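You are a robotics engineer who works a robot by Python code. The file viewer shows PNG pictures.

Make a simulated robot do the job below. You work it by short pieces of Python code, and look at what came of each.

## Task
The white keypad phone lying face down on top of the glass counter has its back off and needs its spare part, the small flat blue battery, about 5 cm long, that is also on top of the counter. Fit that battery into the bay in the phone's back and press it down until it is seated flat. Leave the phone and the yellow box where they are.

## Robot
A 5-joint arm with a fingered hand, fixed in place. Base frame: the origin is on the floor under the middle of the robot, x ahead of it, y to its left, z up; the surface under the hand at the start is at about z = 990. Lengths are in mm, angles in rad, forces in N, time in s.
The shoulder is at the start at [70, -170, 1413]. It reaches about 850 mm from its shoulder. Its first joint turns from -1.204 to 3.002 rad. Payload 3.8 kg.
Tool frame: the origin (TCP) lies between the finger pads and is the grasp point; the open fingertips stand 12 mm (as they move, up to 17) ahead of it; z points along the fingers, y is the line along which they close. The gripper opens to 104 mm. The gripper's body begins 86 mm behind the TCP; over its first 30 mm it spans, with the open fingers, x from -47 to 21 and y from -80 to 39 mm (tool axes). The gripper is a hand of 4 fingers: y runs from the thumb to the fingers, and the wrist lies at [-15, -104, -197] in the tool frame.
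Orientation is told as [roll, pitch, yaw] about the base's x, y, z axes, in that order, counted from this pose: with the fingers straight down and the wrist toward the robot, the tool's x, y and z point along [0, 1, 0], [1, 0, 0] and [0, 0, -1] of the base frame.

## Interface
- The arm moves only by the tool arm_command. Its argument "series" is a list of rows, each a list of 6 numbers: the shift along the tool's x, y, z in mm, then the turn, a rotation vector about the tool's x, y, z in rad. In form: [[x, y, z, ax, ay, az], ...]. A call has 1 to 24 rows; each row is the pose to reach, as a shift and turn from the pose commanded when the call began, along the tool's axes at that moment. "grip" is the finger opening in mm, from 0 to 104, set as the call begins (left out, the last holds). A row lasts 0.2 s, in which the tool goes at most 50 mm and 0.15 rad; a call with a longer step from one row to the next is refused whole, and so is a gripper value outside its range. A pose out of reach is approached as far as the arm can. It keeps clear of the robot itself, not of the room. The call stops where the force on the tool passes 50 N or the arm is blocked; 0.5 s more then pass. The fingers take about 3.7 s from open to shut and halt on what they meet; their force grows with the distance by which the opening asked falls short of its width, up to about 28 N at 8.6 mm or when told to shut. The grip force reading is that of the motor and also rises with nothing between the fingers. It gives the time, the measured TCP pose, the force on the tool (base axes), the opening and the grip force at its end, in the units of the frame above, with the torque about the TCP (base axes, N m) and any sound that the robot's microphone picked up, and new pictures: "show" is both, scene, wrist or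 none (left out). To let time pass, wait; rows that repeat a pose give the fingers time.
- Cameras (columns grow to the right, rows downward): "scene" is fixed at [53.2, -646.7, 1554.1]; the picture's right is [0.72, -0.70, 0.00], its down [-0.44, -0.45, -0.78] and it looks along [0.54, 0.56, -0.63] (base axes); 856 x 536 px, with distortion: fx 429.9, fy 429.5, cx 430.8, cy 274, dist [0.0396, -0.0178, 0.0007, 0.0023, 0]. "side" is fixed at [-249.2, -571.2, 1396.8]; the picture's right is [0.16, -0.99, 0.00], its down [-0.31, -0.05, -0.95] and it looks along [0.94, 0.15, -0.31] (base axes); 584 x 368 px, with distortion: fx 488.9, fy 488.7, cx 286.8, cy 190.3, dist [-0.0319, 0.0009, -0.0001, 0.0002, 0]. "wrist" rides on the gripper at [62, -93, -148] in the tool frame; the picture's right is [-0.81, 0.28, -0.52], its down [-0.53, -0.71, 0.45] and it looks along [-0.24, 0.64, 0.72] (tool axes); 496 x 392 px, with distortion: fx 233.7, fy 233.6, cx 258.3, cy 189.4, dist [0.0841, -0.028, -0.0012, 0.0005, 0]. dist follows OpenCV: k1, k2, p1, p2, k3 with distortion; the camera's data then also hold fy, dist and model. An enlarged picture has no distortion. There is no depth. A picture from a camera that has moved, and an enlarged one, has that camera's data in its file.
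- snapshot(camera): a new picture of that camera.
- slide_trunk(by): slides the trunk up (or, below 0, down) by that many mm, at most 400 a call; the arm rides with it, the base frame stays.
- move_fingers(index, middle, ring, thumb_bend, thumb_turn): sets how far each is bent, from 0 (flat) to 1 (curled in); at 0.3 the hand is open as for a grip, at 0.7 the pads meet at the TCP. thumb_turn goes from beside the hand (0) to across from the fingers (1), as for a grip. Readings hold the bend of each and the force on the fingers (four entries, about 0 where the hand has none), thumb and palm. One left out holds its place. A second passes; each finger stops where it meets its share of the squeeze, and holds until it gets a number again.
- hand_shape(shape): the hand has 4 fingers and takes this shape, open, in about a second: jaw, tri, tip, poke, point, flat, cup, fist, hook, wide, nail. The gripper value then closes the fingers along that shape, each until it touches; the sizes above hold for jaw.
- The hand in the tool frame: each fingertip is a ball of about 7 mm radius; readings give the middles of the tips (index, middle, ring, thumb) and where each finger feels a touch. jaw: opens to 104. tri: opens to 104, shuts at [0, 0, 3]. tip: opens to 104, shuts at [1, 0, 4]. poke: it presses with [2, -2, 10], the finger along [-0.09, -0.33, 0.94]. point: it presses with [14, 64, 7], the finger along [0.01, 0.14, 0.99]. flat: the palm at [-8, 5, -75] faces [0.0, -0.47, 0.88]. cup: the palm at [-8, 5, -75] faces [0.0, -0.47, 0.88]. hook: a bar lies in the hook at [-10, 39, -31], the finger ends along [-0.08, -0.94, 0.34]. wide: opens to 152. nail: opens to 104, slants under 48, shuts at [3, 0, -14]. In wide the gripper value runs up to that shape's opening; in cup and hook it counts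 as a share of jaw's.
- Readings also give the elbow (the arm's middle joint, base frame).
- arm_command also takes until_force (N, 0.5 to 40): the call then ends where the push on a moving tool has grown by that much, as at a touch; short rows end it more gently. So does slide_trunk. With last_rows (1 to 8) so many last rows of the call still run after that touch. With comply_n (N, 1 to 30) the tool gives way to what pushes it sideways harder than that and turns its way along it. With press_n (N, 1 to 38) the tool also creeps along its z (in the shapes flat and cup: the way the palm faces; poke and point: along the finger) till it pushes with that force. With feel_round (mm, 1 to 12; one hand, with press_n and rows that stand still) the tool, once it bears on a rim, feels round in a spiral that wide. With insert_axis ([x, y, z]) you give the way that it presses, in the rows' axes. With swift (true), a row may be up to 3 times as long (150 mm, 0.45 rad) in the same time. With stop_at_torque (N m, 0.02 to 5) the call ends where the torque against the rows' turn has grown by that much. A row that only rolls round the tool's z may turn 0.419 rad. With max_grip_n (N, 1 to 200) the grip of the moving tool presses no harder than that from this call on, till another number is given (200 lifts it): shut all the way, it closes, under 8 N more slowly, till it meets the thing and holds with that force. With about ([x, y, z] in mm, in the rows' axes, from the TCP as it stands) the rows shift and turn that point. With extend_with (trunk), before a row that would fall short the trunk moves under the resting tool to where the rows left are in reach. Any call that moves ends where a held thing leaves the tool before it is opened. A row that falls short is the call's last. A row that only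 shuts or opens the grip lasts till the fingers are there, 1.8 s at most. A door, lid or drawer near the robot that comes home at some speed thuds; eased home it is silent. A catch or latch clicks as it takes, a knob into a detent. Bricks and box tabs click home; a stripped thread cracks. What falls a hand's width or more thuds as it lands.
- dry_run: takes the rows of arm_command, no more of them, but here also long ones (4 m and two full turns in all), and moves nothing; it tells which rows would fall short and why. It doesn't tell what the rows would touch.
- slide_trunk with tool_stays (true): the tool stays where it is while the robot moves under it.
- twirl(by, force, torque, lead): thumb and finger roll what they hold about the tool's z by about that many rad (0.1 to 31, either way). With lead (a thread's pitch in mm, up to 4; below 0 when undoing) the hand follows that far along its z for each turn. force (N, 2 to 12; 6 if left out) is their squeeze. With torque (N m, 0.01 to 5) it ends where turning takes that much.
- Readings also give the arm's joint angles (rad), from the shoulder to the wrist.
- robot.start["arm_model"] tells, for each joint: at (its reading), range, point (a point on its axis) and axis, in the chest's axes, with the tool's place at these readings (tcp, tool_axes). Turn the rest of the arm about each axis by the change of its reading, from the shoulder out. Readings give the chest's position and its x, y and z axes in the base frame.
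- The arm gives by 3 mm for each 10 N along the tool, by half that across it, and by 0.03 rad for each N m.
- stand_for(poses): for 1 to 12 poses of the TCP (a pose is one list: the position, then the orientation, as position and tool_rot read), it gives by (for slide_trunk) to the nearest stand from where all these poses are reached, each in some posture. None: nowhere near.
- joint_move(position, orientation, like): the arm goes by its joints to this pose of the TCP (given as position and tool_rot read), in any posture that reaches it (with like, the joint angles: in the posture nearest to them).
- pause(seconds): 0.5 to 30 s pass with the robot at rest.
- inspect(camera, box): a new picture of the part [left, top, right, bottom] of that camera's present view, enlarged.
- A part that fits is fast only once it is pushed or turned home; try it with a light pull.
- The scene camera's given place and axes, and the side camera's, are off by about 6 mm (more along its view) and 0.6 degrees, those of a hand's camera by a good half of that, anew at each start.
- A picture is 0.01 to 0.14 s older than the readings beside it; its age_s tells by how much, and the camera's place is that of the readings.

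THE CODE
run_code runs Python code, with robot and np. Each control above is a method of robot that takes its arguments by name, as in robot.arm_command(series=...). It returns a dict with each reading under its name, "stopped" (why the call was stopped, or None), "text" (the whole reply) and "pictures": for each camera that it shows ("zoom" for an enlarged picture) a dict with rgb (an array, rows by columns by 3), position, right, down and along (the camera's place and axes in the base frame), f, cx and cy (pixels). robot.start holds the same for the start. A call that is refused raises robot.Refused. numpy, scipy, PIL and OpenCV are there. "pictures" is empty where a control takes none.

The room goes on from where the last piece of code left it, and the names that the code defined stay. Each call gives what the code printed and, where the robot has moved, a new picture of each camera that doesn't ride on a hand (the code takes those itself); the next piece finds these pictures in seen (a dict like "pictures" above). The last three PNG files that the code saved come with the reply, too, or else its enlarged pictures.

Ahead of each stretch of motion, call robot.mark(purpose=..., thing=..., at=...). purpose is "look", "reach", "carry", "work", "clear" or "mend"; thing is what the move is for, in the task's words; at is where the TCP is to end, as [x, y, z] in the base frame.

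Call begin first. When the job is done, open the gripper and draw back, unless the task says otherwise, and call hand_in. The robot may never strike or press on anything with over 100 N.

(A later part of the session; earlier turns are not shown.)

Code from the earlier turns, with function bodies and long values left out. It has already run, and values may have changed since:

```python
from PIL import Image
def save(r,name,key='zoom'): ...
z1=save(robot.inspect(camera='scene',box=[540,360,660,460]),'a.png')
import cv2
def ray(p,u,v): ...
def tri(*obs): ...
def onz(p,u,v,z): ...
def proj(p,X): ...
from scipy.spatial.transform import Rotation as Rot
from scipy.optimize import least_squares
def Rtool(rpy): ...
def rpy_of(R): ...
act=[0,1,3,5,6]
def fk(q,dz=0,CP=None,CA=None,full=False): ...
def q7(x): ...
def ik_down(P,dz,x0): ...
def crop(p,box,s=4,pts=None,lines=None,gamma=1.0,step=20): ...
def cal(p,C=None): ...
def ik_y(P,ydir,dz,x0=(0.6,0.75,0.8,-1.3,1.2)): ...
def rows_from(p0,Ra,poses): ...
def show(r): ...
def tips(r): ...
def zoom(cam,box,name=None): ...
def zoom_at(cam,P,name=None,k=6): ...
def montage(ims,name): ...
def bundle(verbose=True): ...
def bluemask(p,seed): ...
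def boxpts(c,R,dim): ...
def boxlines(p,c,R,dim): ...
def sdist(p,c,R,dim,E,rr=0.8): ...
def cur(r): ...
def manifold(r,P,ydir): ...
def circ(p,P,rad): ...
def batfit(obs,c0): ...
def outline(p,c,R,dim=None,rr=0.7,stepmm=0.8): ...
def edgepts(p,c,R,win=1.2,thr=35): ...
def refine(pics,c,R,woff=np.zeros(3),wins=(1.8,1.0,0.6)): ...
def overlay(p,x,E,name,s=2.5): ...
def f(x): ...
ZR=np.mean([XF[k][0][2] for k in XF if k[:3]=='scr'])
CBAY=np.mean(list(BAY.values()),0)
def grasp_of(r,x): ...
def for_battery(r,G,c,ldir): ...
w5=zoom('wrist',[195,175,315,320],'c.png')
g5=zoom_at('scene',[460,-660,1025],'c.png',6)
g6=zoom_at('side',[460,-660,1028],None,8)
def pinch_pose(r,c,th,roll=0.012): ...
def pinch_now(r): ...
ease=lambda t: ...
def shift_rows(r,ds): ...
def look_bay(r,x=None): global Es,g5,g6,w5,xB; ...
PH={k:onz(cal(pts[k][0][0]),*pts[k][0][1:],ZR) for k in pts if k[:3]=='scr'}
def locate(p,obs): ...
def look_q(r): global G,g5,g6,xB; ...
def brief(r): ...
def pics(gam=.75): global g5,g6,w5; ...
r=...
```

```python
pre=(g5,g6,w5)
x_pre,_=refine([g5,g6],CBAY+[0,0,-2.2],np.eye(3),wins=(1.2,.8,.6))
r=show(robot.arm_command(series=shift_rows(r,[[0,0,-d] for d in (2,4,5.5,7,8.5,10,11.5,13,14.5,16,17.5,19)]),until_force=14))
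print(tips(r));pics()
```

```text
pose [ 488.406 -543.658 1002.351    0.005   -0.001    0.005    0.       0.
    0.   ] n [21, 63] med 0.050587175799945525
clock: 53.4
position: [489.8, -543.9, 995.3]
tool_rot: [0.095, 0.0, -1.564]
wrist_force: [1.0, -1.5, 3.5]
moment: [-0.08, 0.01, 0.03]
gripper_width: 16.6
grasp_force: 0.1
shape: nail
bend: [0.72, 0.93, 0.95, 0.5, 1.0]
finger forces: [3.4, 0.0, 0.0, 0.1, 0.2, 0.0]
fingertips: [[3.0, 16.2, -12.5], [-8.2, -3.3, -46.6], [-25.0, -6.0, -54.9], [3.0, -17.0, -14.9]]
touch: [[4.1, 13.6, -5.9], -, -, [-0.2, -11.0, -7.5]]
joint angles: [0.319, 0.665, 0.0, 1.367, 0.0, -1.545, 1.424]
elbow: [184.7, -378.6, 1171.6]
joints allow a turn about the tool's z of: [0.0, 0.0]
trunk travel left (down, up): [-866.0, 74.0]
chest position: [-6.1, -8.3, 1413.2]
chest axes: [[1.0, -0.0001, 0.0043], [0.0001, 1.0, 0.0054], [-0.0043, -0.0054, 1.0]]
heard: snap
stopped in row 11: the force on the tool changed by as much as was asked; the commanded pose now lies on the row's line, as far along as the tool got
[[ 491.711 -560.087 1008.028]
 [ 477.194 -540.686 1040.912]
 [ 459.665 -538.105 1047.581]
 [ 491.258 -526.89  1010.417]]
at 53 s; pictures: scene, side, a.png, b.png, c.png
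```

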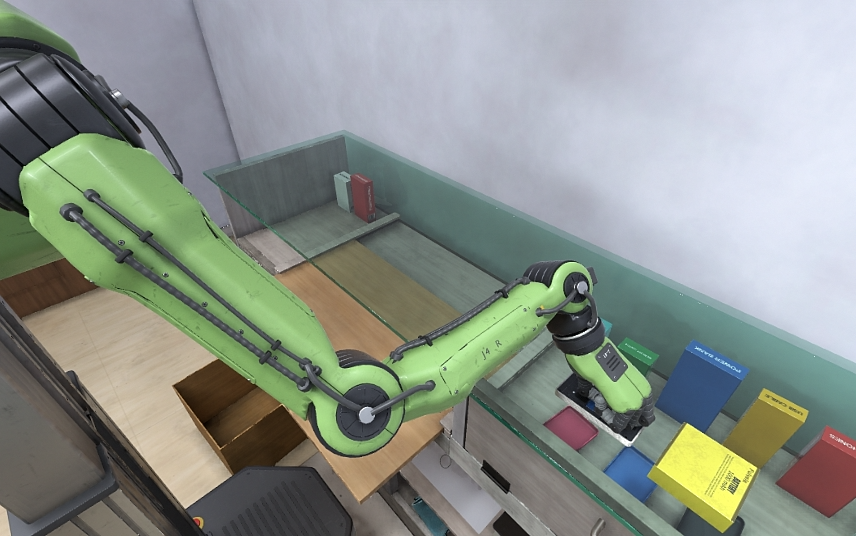

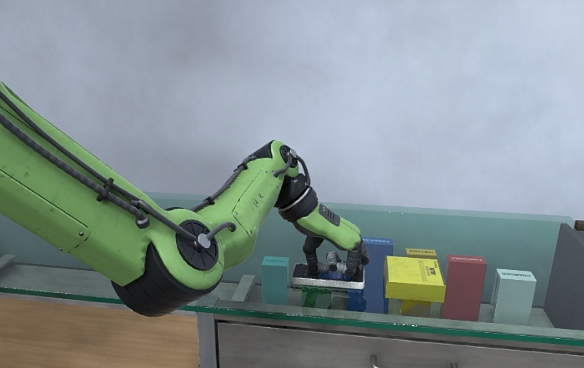

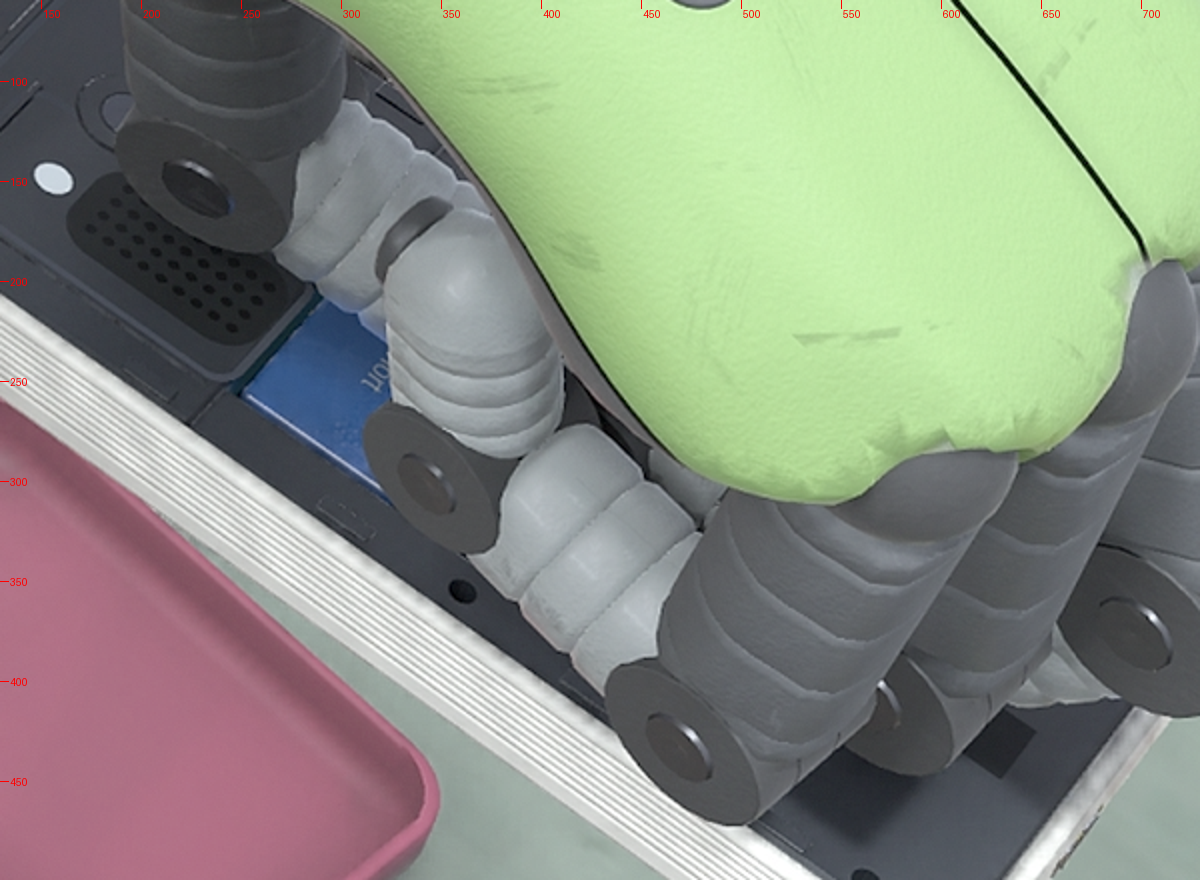

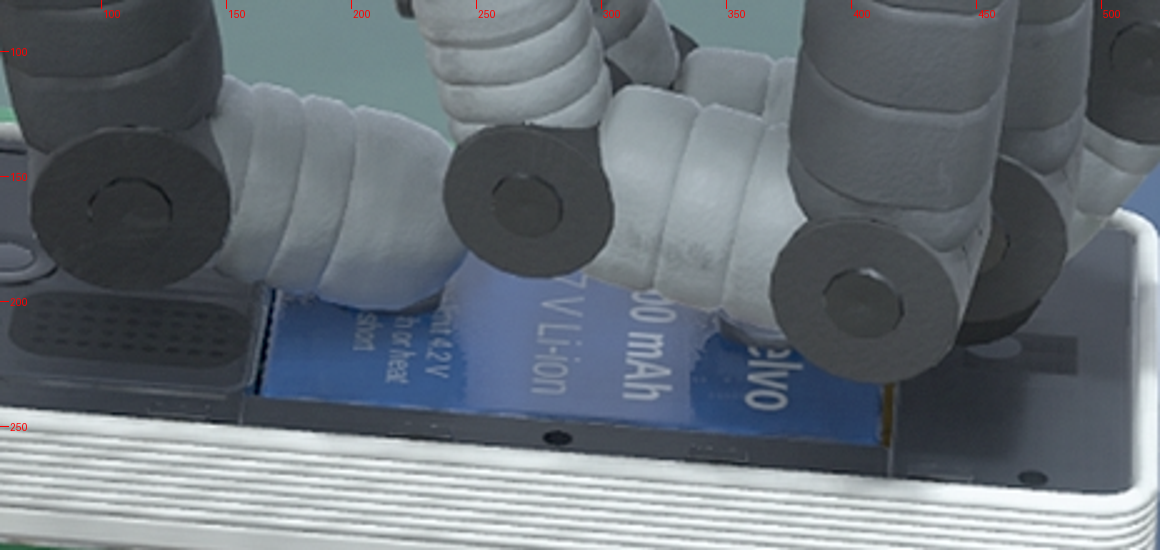

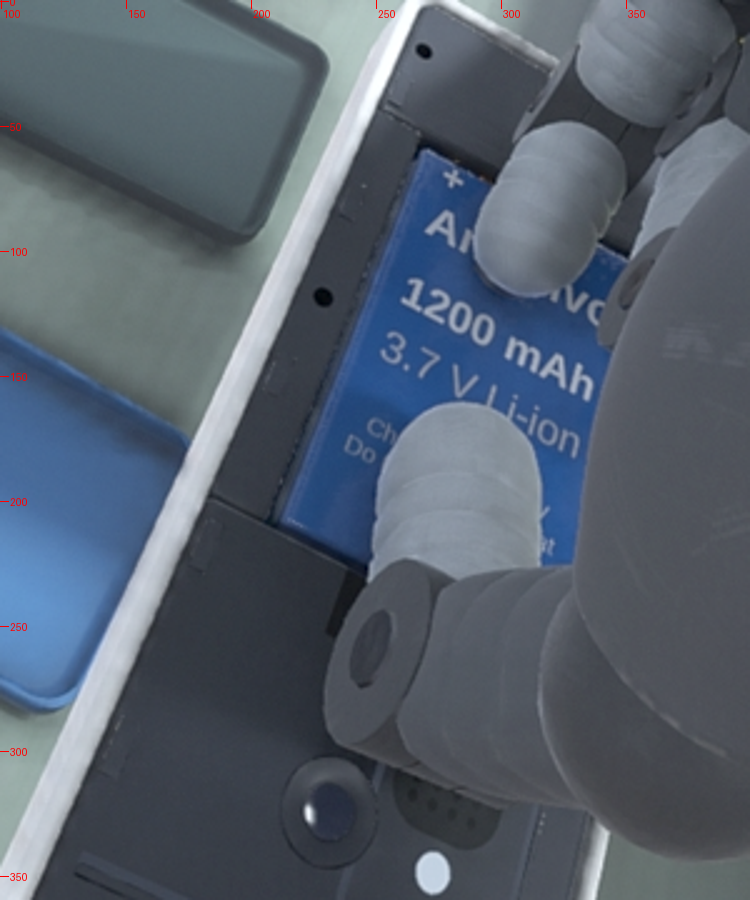

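```python
p,R=cur(r)
robot.mark(purpose='clear',thing='blue battery',at=[float(p[0]+5),float(p[1]+20),float(p[2]+130)])
N=14
ds=[[5*ease(i/N)**2,20*ease(i/N)**2,130*ease(i/N)] for i in range(1,N+1)]
rows=shift_rows(r,ds);d=robot.dry_run(series=rows)['text'];print(d)
if d.startswith('every'): r=show(robot.arm_command(series=rows,grip=104))
f1=zoom('scene',[575,385,640,435],'a.png');f2=zoom('side',[284,250,374,305]);crop(f2,(30,70,540,280),2.4,gamma=.8,step=50).save('b.png');f3=zoom('scene',[640,415,770,535],'c.png')
```

```text
every row is in reach
fingertips at the last pose, as now bent (base frame): [[498.0, -539.0, 1135.0], [486.0, -519.0, 1169.0], [469.0, -516.0, 1177.0], [498.0, -506.0, 1136.0]]
clock: 57.3
position: [496.0, -522.3, 1119.4]
tool_rot: [0.02, 0.001, -1.558]
wrist_force: [-0.9, 0.2, 0.5]
moment: [0.01, 0.0, 0.01]
gripper_width: 101.1
grasp_force: 0.1
shape: nail
bend: [0.3, 0.93, 0.95, 0.18, 0.97]
finger forces: [0.0, 0.0, 0.0, 0.1, 0.0, 0.0]
fingertips: [[0.0, 59.0, 2.0], [-8.2, -3.3, -46.6], [-25.0, -6.0, -54.9], [-0.8, -59.2, 1.2]]
joint angles: [0.503, 0.71, 0.0, 1.567, 0.0, -1.941, 1.251]
elbow: [220.0, -390.0, 1201.8]
joints allow a turn about the tool's z of: [0.0, 0.0]
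trunk travel left (down, up): [-866.0, 74.0]
chest position: [-5.2, -7.3, 1414.7]
chest axes: [[1.0, 0.0, 0.0036], [0.0, 1.0, 0.0059], [-0.0036, -0.0059, 1.0]]
at 57 s; pictures: scene, side, a.png, b.png, c.png
```

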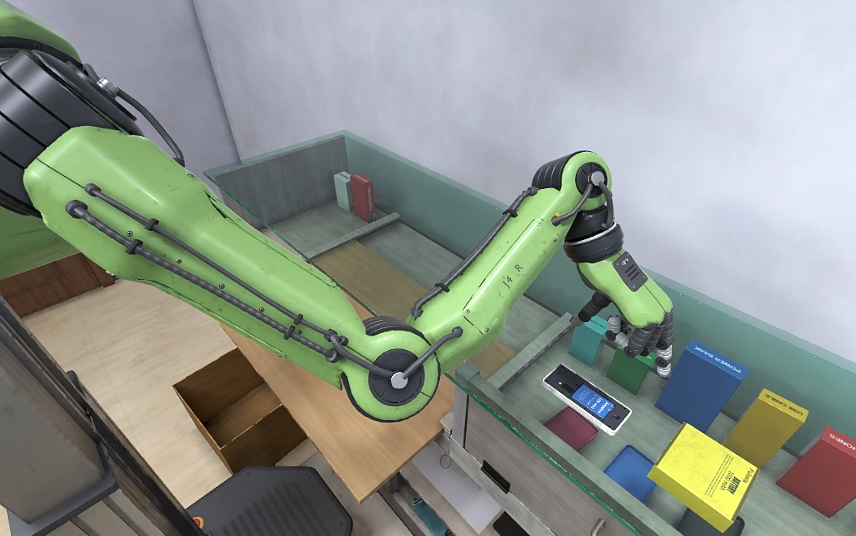

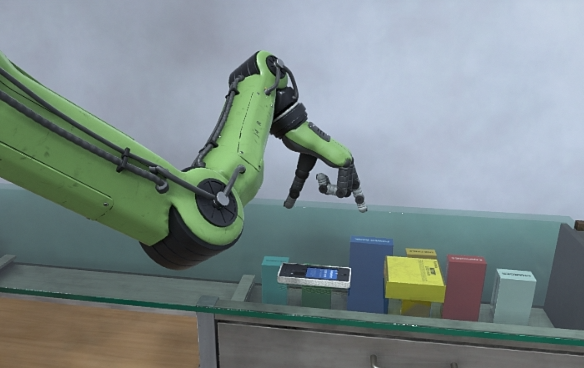

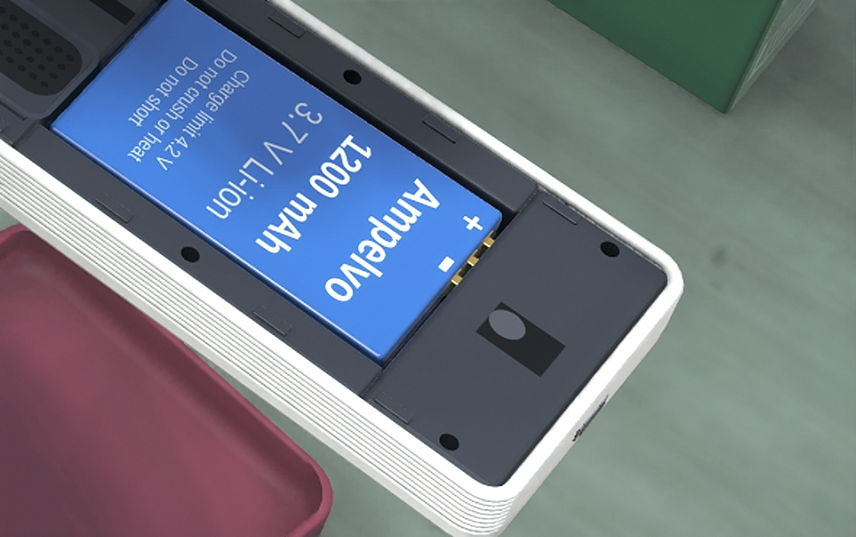

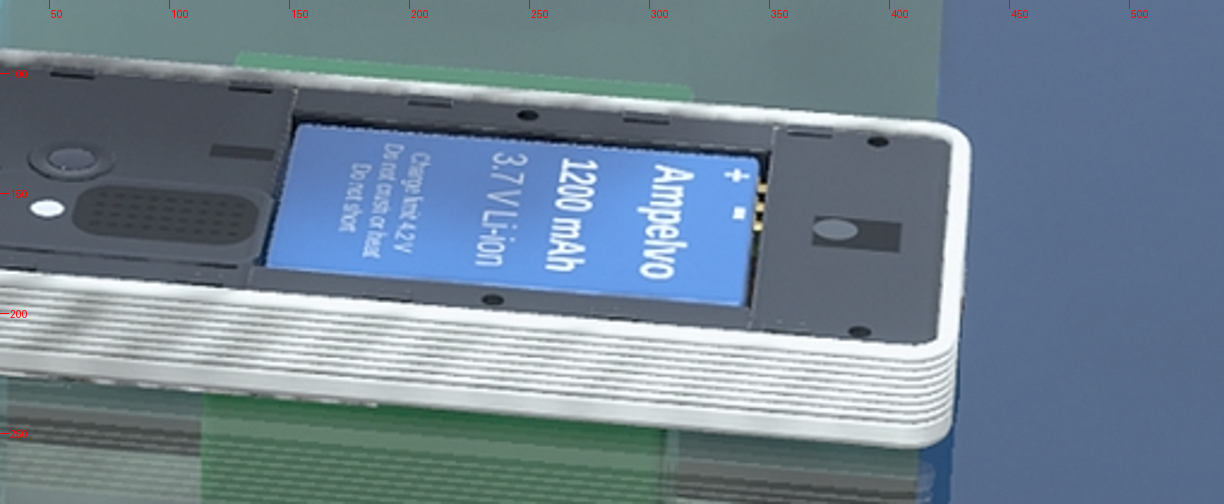

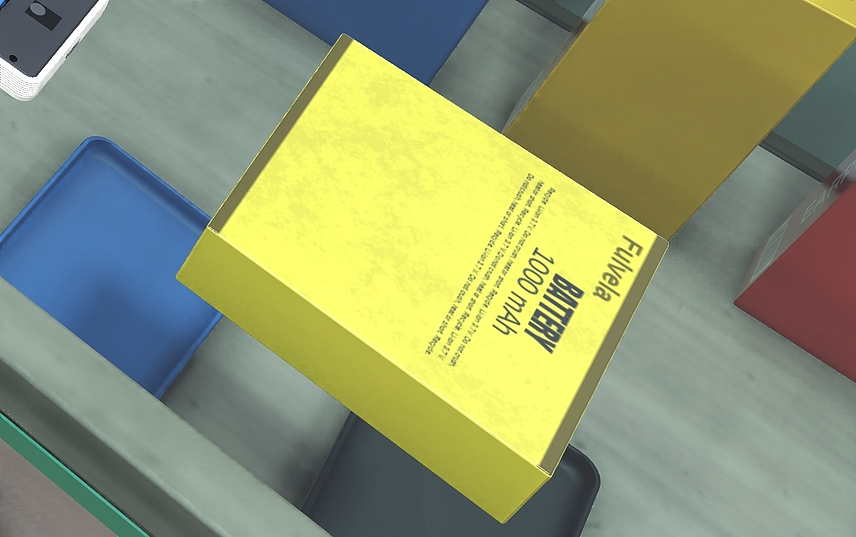

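```python
f4=zoom('scene',[528,355,648,450],'a.png');f5=zoom('side',[270,250,360,305]);Image.fromarray(f5['rgb']).resize((1168,744),Image.BICUBIC).save('b.png')
now={'screwFM':(352,77),'screwNM':(190,255),'screwFR':(609,249),'screwNR':(449,442)}
for k,uv in now.items(): print(k,onz(cal(f1),*uv,ZR)-PH[k])
print('left end',onz(cal(z1),293,61,ZR+.5),onz(cal(z1),197,155,ZR+.5),'right end',onz(cal(z1),680,328,ZR+.5))
for k,a,b in (('FR',(502,214),(346,135)),('NR',(384,361),(340,197)),('NL',(52,129),(140.5,181)),('plus',(472,223),(336,142.5)),('minus',(446,264),(337,158.5))):
    print(k,*tri((cal(f1),*a),(cal(f2),*b)))
for k,b in (('screwFM',(249,117.5)),('screwNM',(234.5,194.5)),('screwFR',(395.5,128.5)),('screwNR',(387.5,207.5))): print(k,*tri((cal(f1),*now[k]),(cal(f2),*b)))
TH=np.array(r['fingertips'][3])
for roll in (0.15,0.2):
    for th in (0,-0.1,-0.2):
        a,B=for_battery(r,(TH,np.eye(3)),np.array([489,-440,1002.5]),[-np.sin(th),-np.cos(th),roll]);print(roll,th,a,rpy_of(B),a+B@np.array(r['fingertips'][0]))
```

```text
screwFM [-1.343 22.768  0.   ]
screwNM [-1.148 23.154  0.   ]
screwFR [-1.208 22.842  0.   ]
screwNR [-1.223 23.011  0.   ]
left end [ 514.472 -472.255 1004.455] [ 466.036 -471.796 1004.455] right end [ 511.849 -590.707 1004.455]
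FR [ 503.463 -545.763 1003.967] [0.0923394499073872, 0.09233944990745166]
NR [ 472.072 -546.088 1002.839] [0.030729768461706275, 0.030729768461637177]
NL [ 471.493 -495.523 1003.136] [0.0663992960704281, 0.06639929607066133]
plus [ 499.5   -543.497 1003.614] [0.014017952546304063, 0.014017952546308516]
minus [ 491.22  -544.263 1003.393] [0.03302704706662759, 0.03302704706664756]
screwFM [ 508.706 -520.009 1004.129] [0.03927871848787252, 0.03927871848805554]
screwNM [ 466.863 -519.829 1004.011] [0.010125620260764997, 0.010125620261012408]
screwFR [ 508.689 -558.487 1004.231] [0.03594765638973102, 0.035947656389603615]
screwNR [ 466.481 -558.247 1004.019] [0.0021666143683018763, 0.0021666143684782695]
0.15 0 [ 482.593 -509.88  1017.364] [ 0.406 -0.071 -1.539] [ 485.236 -568.809 1019.689]
0.15 -0.1 [ 491.659 -505.744 1016.097] [ 0.425 -0.095 -1.447] [ 499.725 -564.101 1019.888]
0.15 -0.2 [ 499.73  -500.867 1014.44 ] [ 0.439 -0.122 -1.358] [ 512.963 -558.147 1019.813]
0.2 0 [ 480.203 -513.682 1022.336] [ 0.407 -0.09  -1.527] [ 483.545 -572.518 1025.82 ]
0.2 -0.1 [ 489.875 -509.425 1021.061] [ 0.423 -0.114 -1.435] [ 498.674 -567.591 1025.982]
0.2 -0.2 [ 498.582 -504.413 1019.341] [ 0.436 -0.141 -1.344] [ 512.577 -561.398 1025.811]
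at 57 s; pictures: a.png, b.png
```

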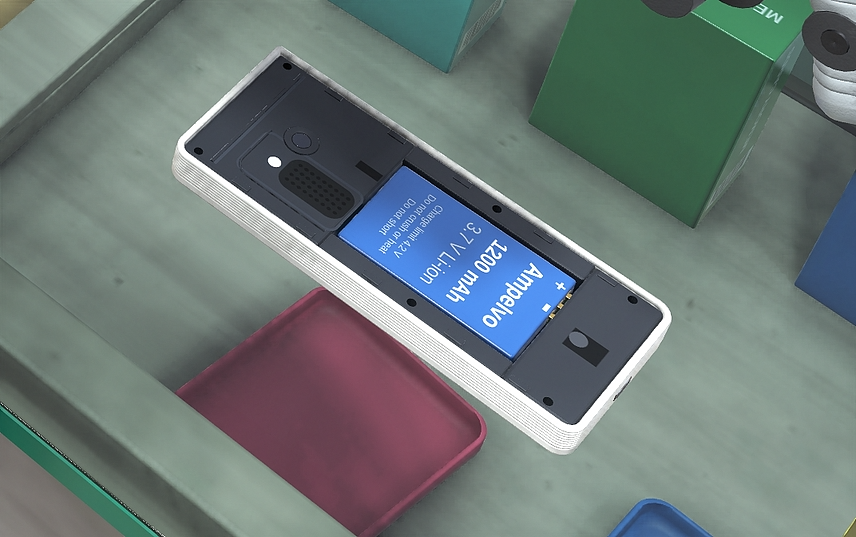

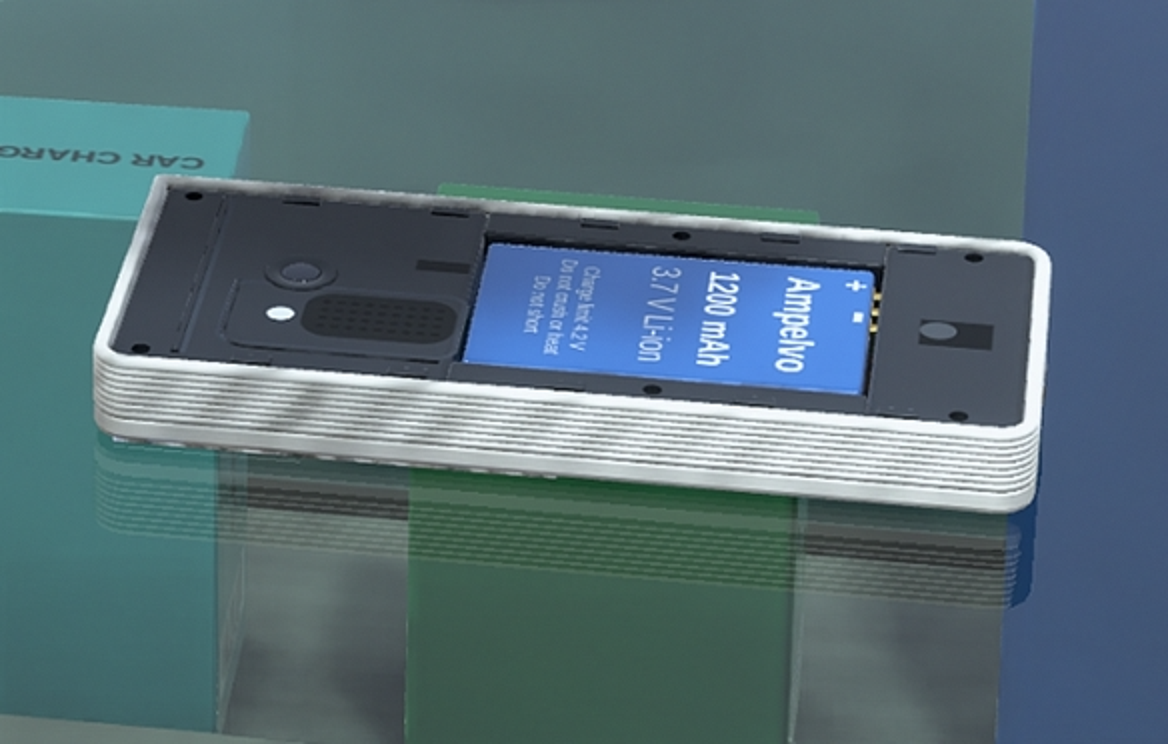

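```python
p,R=cur(r);t0=p+R@TH;t1=np.array([487.7,-431,1006.])
ctrl=[t0,t0+[-3,20,-30],t1+[0,0,35],t1];N=12;poses=[]
for i in range(1,N+1):
    u=ease(i/N);c=(1-u)**3*ctrl[0]+3*u*(1-u)**2*ctrl[1]+3*u*u*(1-u)*ctrl[2]+u**3*ctrl[3]
    a,B=for_battery(r,(TH,np.eye(3)),c,R[:,1]*(1-u)+u*np.array([0,-1,0.14]));poses.append((a,B));print(c,a,rpy_of(B))
rows=rows_from(p,R,poses);print(robot.dry_run(series=rows)['text'])
ex=[for_battery(r,(TH,np.eye(3)),np.array([488,y,1002.]),[0,-1,.14]) for y in (-436,-450,-464)]
print(robot.dry_run(series=rows_from(p,R,poses+ex))['text'])
s=ik_y(poses[-1][0],poses[-1][1][:,1],0,np.array(r['joint angles'])[act]);print(s.x,fk(q7(s.x),full=True)[2])
```

```text
[ 494.289 -461.942 1116.453] [ 495.8   -521.126 1117.778] [ 0.026 -0.002 -1.558]
[ 493.789 -458.801 1111.305] [ 495.238 -517.973 1113.097] [ 0.043 -0.009 -1.559]
[ 493.022 -454.332 1103.03 ] [ 494.371 -513.482 1105.53 ] [ 0.072 -0.021 -1.56 ]
[ 492.058 -449.222 1091.947] [ 493.274 -508.33  1095.334] [ 0.116 -0.036 -1.561]
[ 490.997 -444.117 1078.639] [ 492.041 -503.162 1083.038] [ 0.18  -0.052 -1.563]
[ 489.958 -439.557 1063.997] [ 490.772 -498.515 1069.473] [ 0.281 -0.069 -1.564]
[ 489.058 -435.917 1049.124] [ 488.732 -496.096 1056.151] [ 0.455 -0.079 -1.562]
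[ 488.381 -433.369 1035.177] [ 485.974 -496.902 1044.44 ] [ 0.438 -0.073 -1.554]
[ 487.959 -431.871 1023.191] [ 483.888 -498.181 1034.407] [ 0.425 -0.068 -1.548]
[ 487.76  -431.198 1013.967] [ 482.477 -499.578 1026.718] [ 0.415 -0.065 -1.544]
[ 487.704 -431.014 1008.08 ] [ 481.675 -500.686 1021.829] [ 0.41  -0.063 -1.541]
[ 487.7 -431.  1006. ] [ 481.411 -501.122 1020.107] [ 0.408 -0.062 -1.54 ]
every row is in reach
fingertips at the last pose, as now bent (base frame): [[483.0, -561.0, 1025.0], [454.0, -496.0, 1062.0], [436.0, -493.0, 1063.0], [479.0, -442.0, 1018.0]]
every row is in reach
fingertips at the last pose, as now bent (base frame): [[484.0, -589.0, 1021.0], [456.0, -523.0, 1057.0], [438.0, -520.0, 1057.0], [482.0, -470.0, 1011.0]]
[ 0.134  0.703  1.684 -1.572  1.606] [[  69.967 -100.124 1413.936]
 [  69.941 -169.227 1413.941]
 [  80.237 -235.078 1336.944]
 [ 133.722 -388.766 1161.183]
 [ 228.32  -401.183 1159.182]
 [ 415.918 -387.227 1201.169]
 [ 427.593 -422.573 1160.646]]
at 57 s; pictures: scene, side
```

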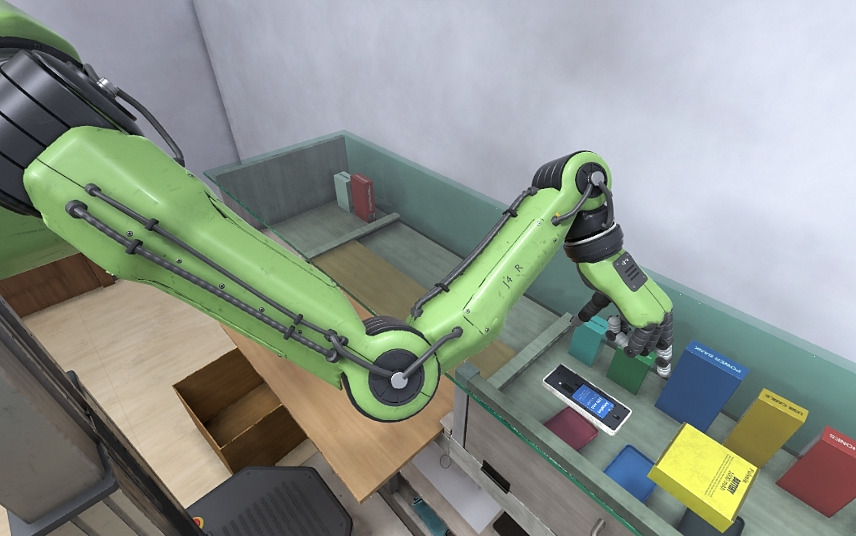

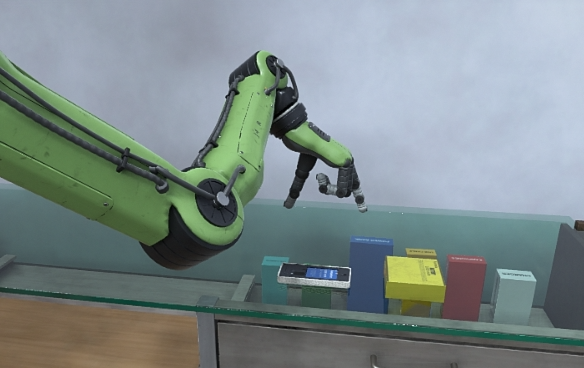

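```python
def thumb_pose(r,c,roll,lean):
    q=np.array(r['joint angles']);pm,Rm=fk(q);Rm=Rot.from_matrix(Rm).as_matrix();p,R=cur(r);D=R@Rm.T
    def F(x):
        a,B=fk(q7(x));return a-pm+p,D@Rot.from_matrix(B).as_matrix()
    def f(x):
        a,B=F(x);return np.r_[a+B@TH-c,300*(B[2,1]-roll),300*(B[2,0]-lean)]
    s=least_squares(f,q[act]);return F(s.x),s
for y in (-431,-464):
  for roll in (0,0.07,0.14):
    for lean in (-0.1,0,0.1,0.2):
        (a,B),s=thumb_pose(r,np.array([488,y,1002.5]),roll,lean);print(y,roll,lean,round(s.cost,3),s.x,rpy_of(B),'index',a+B@np.array(r['fingertips'][0]))
```

```text
-431 0 -0.1 0.0 [ 0.334  0.575  1.487 -1.484  0.823] [-0.1    0.    -0.957] index [ 556.624 -527.242 1001.624]
-431 0 0 0.0 [ 0.303  0.6    1.515 -1.541  1.084] [ 0.     0.    -1.188] index [ 532.916 -540.337 1001.7  ]
-431 0 0.1 0.0 [ 0.258  0.62   1.561 -1.578  1.32 ] [ 0.1   -0.    -1.376] index [ 511.707 -546.801 1001.784]
-431 0 0.2 0.0 [ 0.202  0.639  1.615 -1.579  1.514] [ 0.201 -0.    -1.504] index [ 496.879 -548.87  1001.876]
-431 0.07 -0.1 0.0 [ 0.279  0.585  1.554 -1.396  0.764] [-0.1   -0.07  -0.834] index [ 567.835 -517.857 1009.9  ]
-431 0.07 0 0.0 [ 0.254  0.609  1.573 -1.435  0.986] [-0.    -0.07  -1.025] index [ 549.884 -531.434 1009.976]
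-431 0.07 0.1 0.0 [ 0.214  0.632  1.607 -1.456  1.196] [ 0.1   -0.07  -1.188] index [ 532.874 -540.095 1010.06 ]
-431 0.07 0.2 0.0 [ 0.162  0.655  1.649 -1.45   1.382] [ 0.202 -0.07  -1.31 ] index [ 519.365 -544.711 1010.152]
-431 0.14 -0.1 0.0 [ 0.223  0.599  1.614 -1.305  0.727] [-0.101 -0.14  -0.73 ] index [ 575.791 -508.585 1018.18 ]
-431 0.14 0 0.0 [ 0.201  0.623  1.626 -1.333  0.925] [ 0.    -0.14  -0.897] index [ 561.733 -522.037 1018.256]
-431 0.14 0.1 0.0 [ 0.165  0.648  1.65  -1.342  1.115] [ 0.101 -0.14  -1.041] index [ 547.974 -531.622 1018.34 ]
-431 0.14 0.2 0.0 [ 0.117  0.673  1.681 -1.327  1.291] [ 0.203 -0.14  -1.153] index [ 536.345 -537.684 1018.432]
-464 0 -0.1 0.0 [ 0.37   0.619  1.386 -1.484  0.91 ] [-0.1    0.    -1.095] index [ 542.801 -568.731 1001.624]
-464 0 0 0.0 [ 0.338  0.64   1.417 -1.554  1.181] [-0.     0.    -1.339] index [ 515.902 -578.862 1001.7  ]
-464 0 0.1 0.0 [ 0.292  0.657  1.468 -1.604  1.425] [ 0.1   -0.    -1.537] index [ 492.842 -582.104 1001.784]
-464 0 0.2 0.0 [ 0.235  0.671  1.529 -1.613  1.618] [ 0.201 -0.    -1.663] index [ 478.021 -581.782 1001.876]
-464 0.07 -0.1 0.0 [ 0.311  0.629  1.461 -1.394  0.841] [-0.1   -0.07  -0.954] index [ 556.791 -559.841 1009.9  ]
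-464 0.07 0 0.0 [ 0.284  0.651  1.482 -1.441  1.068] [ 0.    -0.07  -1.153] index [ 536.59  -571.497 1009.976]
-464 0.07 0.1 0.0 [ 0.243  0.672  1.521 -1.47   1.281] [ 0.1  -0.07 -1.32] index [ 518.091 -578.061 1010.06 ]
-464 0.07 0.2 0.0 [ 0.189  0.692  1.568 -1.471  1.468] [ 0.202 -0.07  -1.442] index [ 504.073 -580.857 1010.152]
-464 0.14 -0.1 0.0 [ 0.251  0.644  1.527 -1.302  0.8  ] [-0.101 -0.14  -0.839] index [ 566.859 -550.648 1018.18 ]
-464 0.14 0 0.0 [ 0.228  0.666  1.541 -1.335  1.   ] [-0.   -0.14 -1.01] index [ 551.015 -562.759 1018.256]
-464 0.14 0.1 0.0 [ 0.19   0.688  1.569 -1.351  1.192] [ 0.101 -0.14  -1.156] index [ 535.999 -570.854 1018.34 ]
-464 0.14 0.2 0.0 [ 0.14   0.712  1.605 -1.341  1.368] [ 0.203 -0.14  -1.269] index [ 523.768 -575.532 1018.432]
at 57 s; pictures: none, as the robot has not moved
```

```python
t1=np.array([487.7,-431,1005.]);ctrl=[t0,t0+[-3,20,-30],t1+[0,0,35],t1];N=11;poses=[]
for i in range(1,N+1):
    u=ease(i/N);c=(1-u)**3*ctrl[0]+3*u*(1-u)**2*ctrl[1]+3*u*u*(1-u)*ctrl[2]+u**3*ctrl[3]
    (a,B),s=thumb_pose(r,c,R[2,1]*(1-u)+u*.05,R[2,0]*(1-u));poses.append((a,B));assert s.cost<1e-3
rows=rows_from(p,R,poses);d=robot.dry_run(series=rows)['text'];print(d)
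if d.startswith('every'):
    robot.mark(purpose='mend',thing='white keypad phone',at=[float(v) for v in poses[-1][0]+[1,-33,-2]])
    r=show(robot.arm_command(series=rows));T3=tips(r);print(T3)
    f4=zoom_at('scene',[490,-480,1003],None,5);f5=zoom_at('side',[490,-480,1008],None,5)
    for q,nm,s in ((f4,'a.png',1.4),(f5,'b.png',2)):
        H,W=q['rgb'].shape[:2];crop(q,(0,0,W,H),s,lines=[circ(q,T3[3],7.8),circ(q,T3[0],7.1)],step=50,gamma=.8).save(nm)
```

```text
every row is in reach
fingertips at the last pose, as now bent (base frame): [[544.0, -535.0, 1012.0], [505.0, -482.0, 1058.0], [489.0, -486.0, 1066.0], [487.0, -431.0, 1008.0]]
clock: 60.5
position: [515.7, -483.9, 1012.6]
tool_rot: [0.0, -0.052, -1.077]
wrist_force: [-0.1, -0.6, -0.7]
moment: [0.0, -0.02, 0.05]
gripper_width: 101.1
grasp_force: 0.1
shape: nail
bend: [0.3, 0.93, 0.95, 0.18, 0.97]
finger forces: [0.0, 0.0, 0.1, 0.1, 0.1, 0.0]
fingertips: [[0.0, 59.0, 2.0], [-8.2, -3.3, -46.6], [-25.0, -6.0, -54.9], [-0.8, -59.2, 1.2]]
joint angles: [0.267, 0.611, 0.0, 1.564, 0.0, -1.475, 1.019]
elbow: [173.3, -364.3, 1154.4]
joints allow a turn about the tool's z of: [0.0, 0.0]
trunk travel left (down, up): [-866.0, 74.0]
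chest position: [-5.3, -7.3, 1414.7]
chest axes: [[1.0, 0.0, 0.0037], [0.0, 1.0, 0.0059], [-0.0037, -0.0059, 1.0]]
[[ 543.676 -535.873 1013.669]
 [ 505.77  -482.752 1058.965]
 [ 489.494 -487.961 1067.114]
 [ 487.004 -432.277 1008.325]]
at 60 s; pictures: scene, side, a.png, b.png
```

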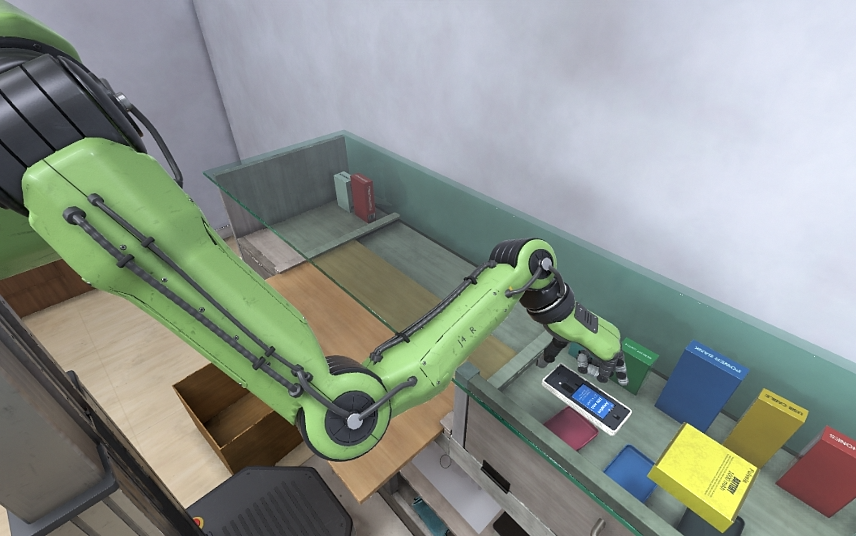

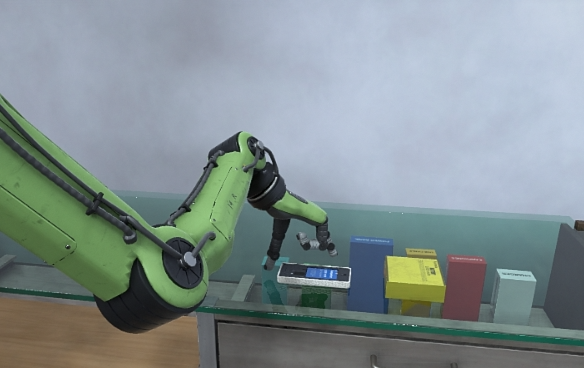

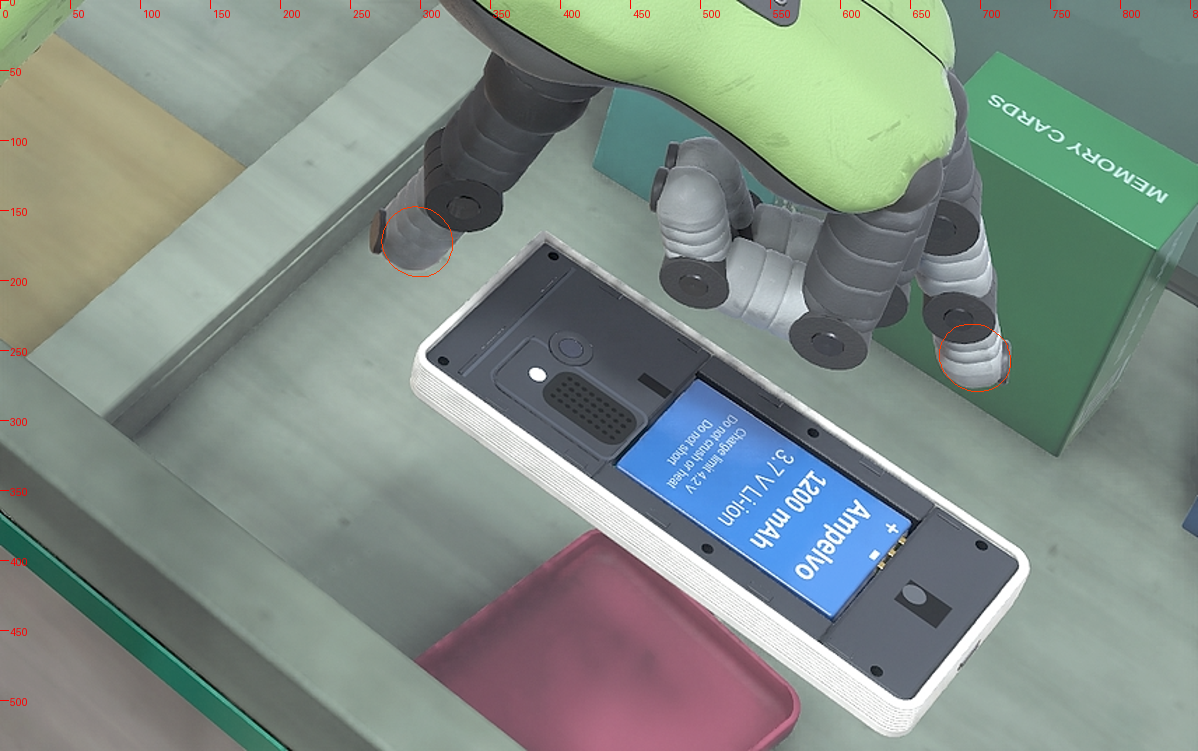

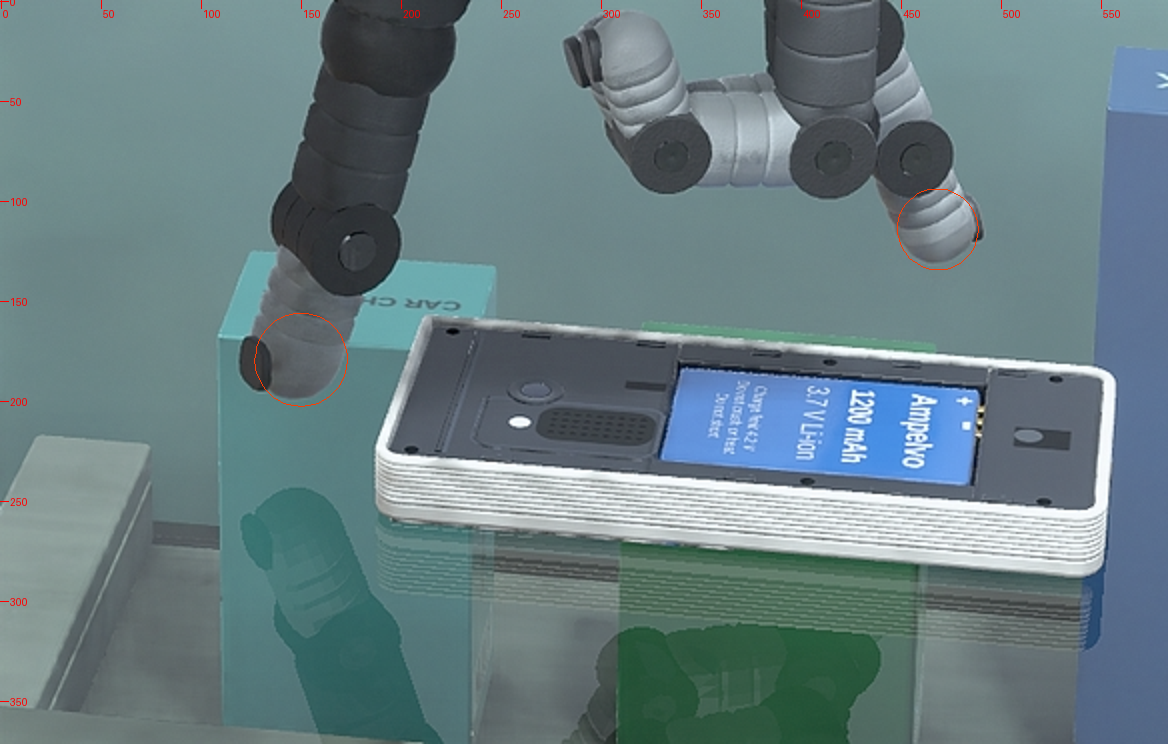

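```python
print(tri((cal(f4),297,169),(cal(f5),148,177)))
t0=T3[3];p,R=cur(r);poses=[]
for dx,dy,dz in ((0,-.5,-2),(0,-2.5,-5),(0,-5.5,-6.3),(0,-9,-6.3),(.2,-13,-6.3),(.4,-17.5,-6.3),(.7,-22,-6.3),(.9,-26,-6.3),(1.1,-29.3,-6.3),(1.2,-31.2,-6.3),(1.2,-32,-6.3)):
    u=-dy/32;(a,B),s=thumb_pose(r,t0+[dx,dy,dz],R[2,1]+.01*u,R[2,0]-.05*u);poses.append((a,B))
rows=rows_from(p,R,poses);d=robot.dry_run(series=rows)['text'];print(d)
if d.startswith('every'): r=brief(robot.arm_command(series=rows,until_force=6))
f4=zoom('scene',[540,360,660,460],'a.png');f5=zoom('side',[280,245,374,305],'b.png')
def screws(p):
    g=cv2.GaussianBlur(p['rgb'].astype(float).mean(2),(0,0),2.5)
    for k in PH:
        if k[:3]!='scr': continue
        u,v=np.round(proj(cal(p),PH[k])[0]).astype(int);w=g[v-12:v+13,u-12:u+13];j,i=np.unravel_index(w.argmin(),w.shape)
        print(k,onz(cal(p),u-12+i,v-12+j,ZR)-PH[k])
screws(f4)
```

```text
(array([ 487.618, -431.515, 1008.785]), [0.05236884587901067, 0.0523688458789165])
every row is in reach
fingertips at the last pose, as now bent (base frame): [[546.0, -566.0, 1007.0], [509.0, -512.0, 1053.0], [493.0, -516.0, 1062.0], [488.0, -462.0, 1001.0]]
{'clock': 63.1, 'position': [517.6, -513.8, 1006.8], 'tool_rot': [-0.052, -0.061, -1.068], 'wrist_force': [0.5, 0.3, 0.4], 'mean force': None, 'gripper_width': 101.1, 'finger forces': [0.0, 0.1, 0.0, 0.0, 0.2, 0.0], 'touch': None, 'joint angles': [0.309, 0.634, 0.0, 1.449, 0.0, -1.419, 0.958], 'stopped': None}
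screwFL [-0.529  0.999  0.   ]
screwNL [-0.362  1.736  0.   ]
screwFM [-1.394  1.324  0.   ]
screwNM [-1.19   1.954  0.   ]
screwFR [-1.633  1.137  0.   ]
screwNR [-1.669  1.584  0.   ]
at 63 s; pictures: scene, side, a.png, b.png
```

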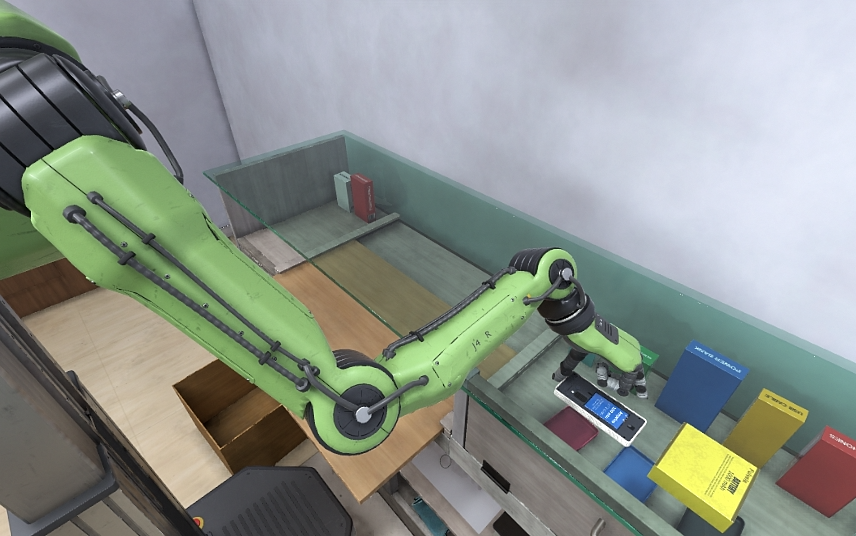

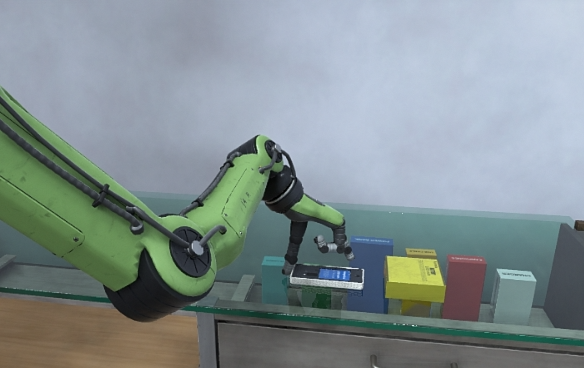

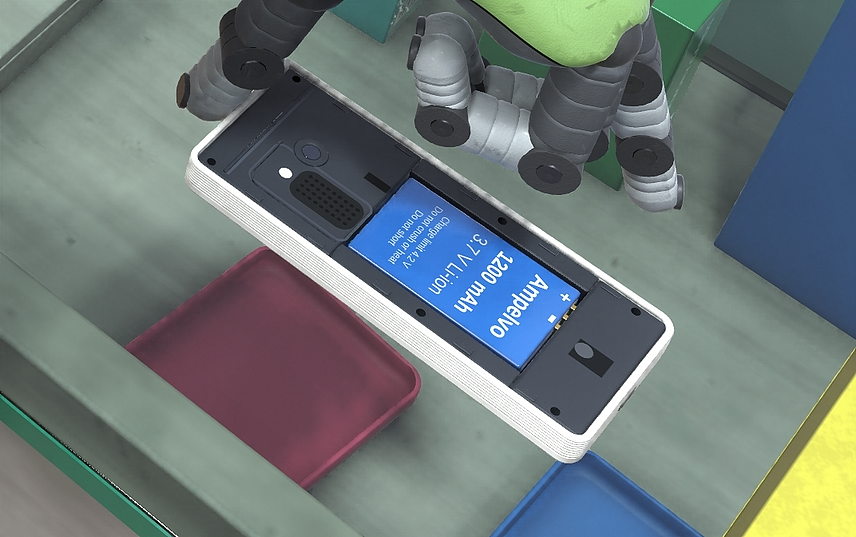

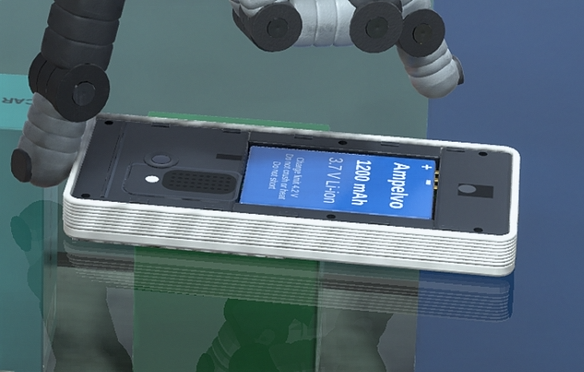

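```python
p,R=cur(r);t0=p+R@TH;t1=t0+[0,35,140];ctrl=[t0,t0+[0,18,20],t1+[0,-5,-50],t1];N=10;poses=[]
for i in range(1,N+1):
    u=ease(i/N);c=(1-u)**3*ctrl[0]+3*u*(1-u)**2*ctrl[1]+3*u*u*(1-u)*ctrl[2]+u**3*ctrl[3]
    (a,B),s=thumb_pose(r,c,R[2,1],R[2,0]);poses.append((a,B));assert s.cost<1e-3
rows=rows_from(p,R,poses);d=robot.dry_run(series=rows)['text'];print(d)
if d.startswith('every'):
    robot.mark(purpose='clear',thing='white keypad phone',at=[float(v) for v in poses[-1][0]])
    r=show(robot.arm_command(series=rows))
f4=zoom('scene',[540,360,660,460],'a.png');f5=zoom('side',[284,250,374,305]);Image.fromarray(f5['rgb']).resize((1168,744),Image.BICUBIC).save('b.png')
screws(f4)
```

```text
every row is in reach
fingertips at the last pose, as now bent (base frame): [[537.0, -536.0, 1147.0], [504.0, -479.0, 1193.0], [489.0, -482.0, 1202.0], [489.0, -428.0, 1141.0]]
clock: 66.2
position: [512.7, -481.6, 1145.3]
tool_rot: [-0.05, -0.058, -1.158]
wrist_force: [0.6, -1.1, 0.3]
moment: [0.02, -0.02, 0.01]
gripper_width: 101.0
grasp_force: 0.1
shape: nail
bend: [0.3, 0.93, 0.95, 0.18, 0.97]
finger forces: [0.0, 0.0, 0.1, 0.1, 0.0, 0.0]
fingertips: [[0.0, 59.0, 2.0], [-8.2, -3.3, -46.6], [-25.0, -6.0, -54.9], [-0.8, -59.2, 1.2]]
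joint angles: [0.485, 0.672, 0.0, 1.737, 0.0, -1.895, 0.916]
elbow: [220.9, -379.8, 1194.8]
joints allow a turn about the tool's z of: [0.0, 0.0]
trunk travel left (down, up): [-866.0, 74.0]
chest position: [-5.1, -7.3, 1414.7]
chest axes: [[1.0, 0.0, 0.0035], [0.0, 1.0, 0.0059], [-0.0036, -0.0059, 1.0]]
screwFL [-0.318  0.799  0.   ]
screwNL [-0.445  1.351  0.   ]
screwFM [-1.293  0.785  0.   ]
screwNM [-1.268  1.616  0.   ]
screwFR [-1.727  0.813  0.   ]
screwNR [-1.483  1.408  0.   ]
at 66 s; pictures: scene, side, a.png, b.png
```

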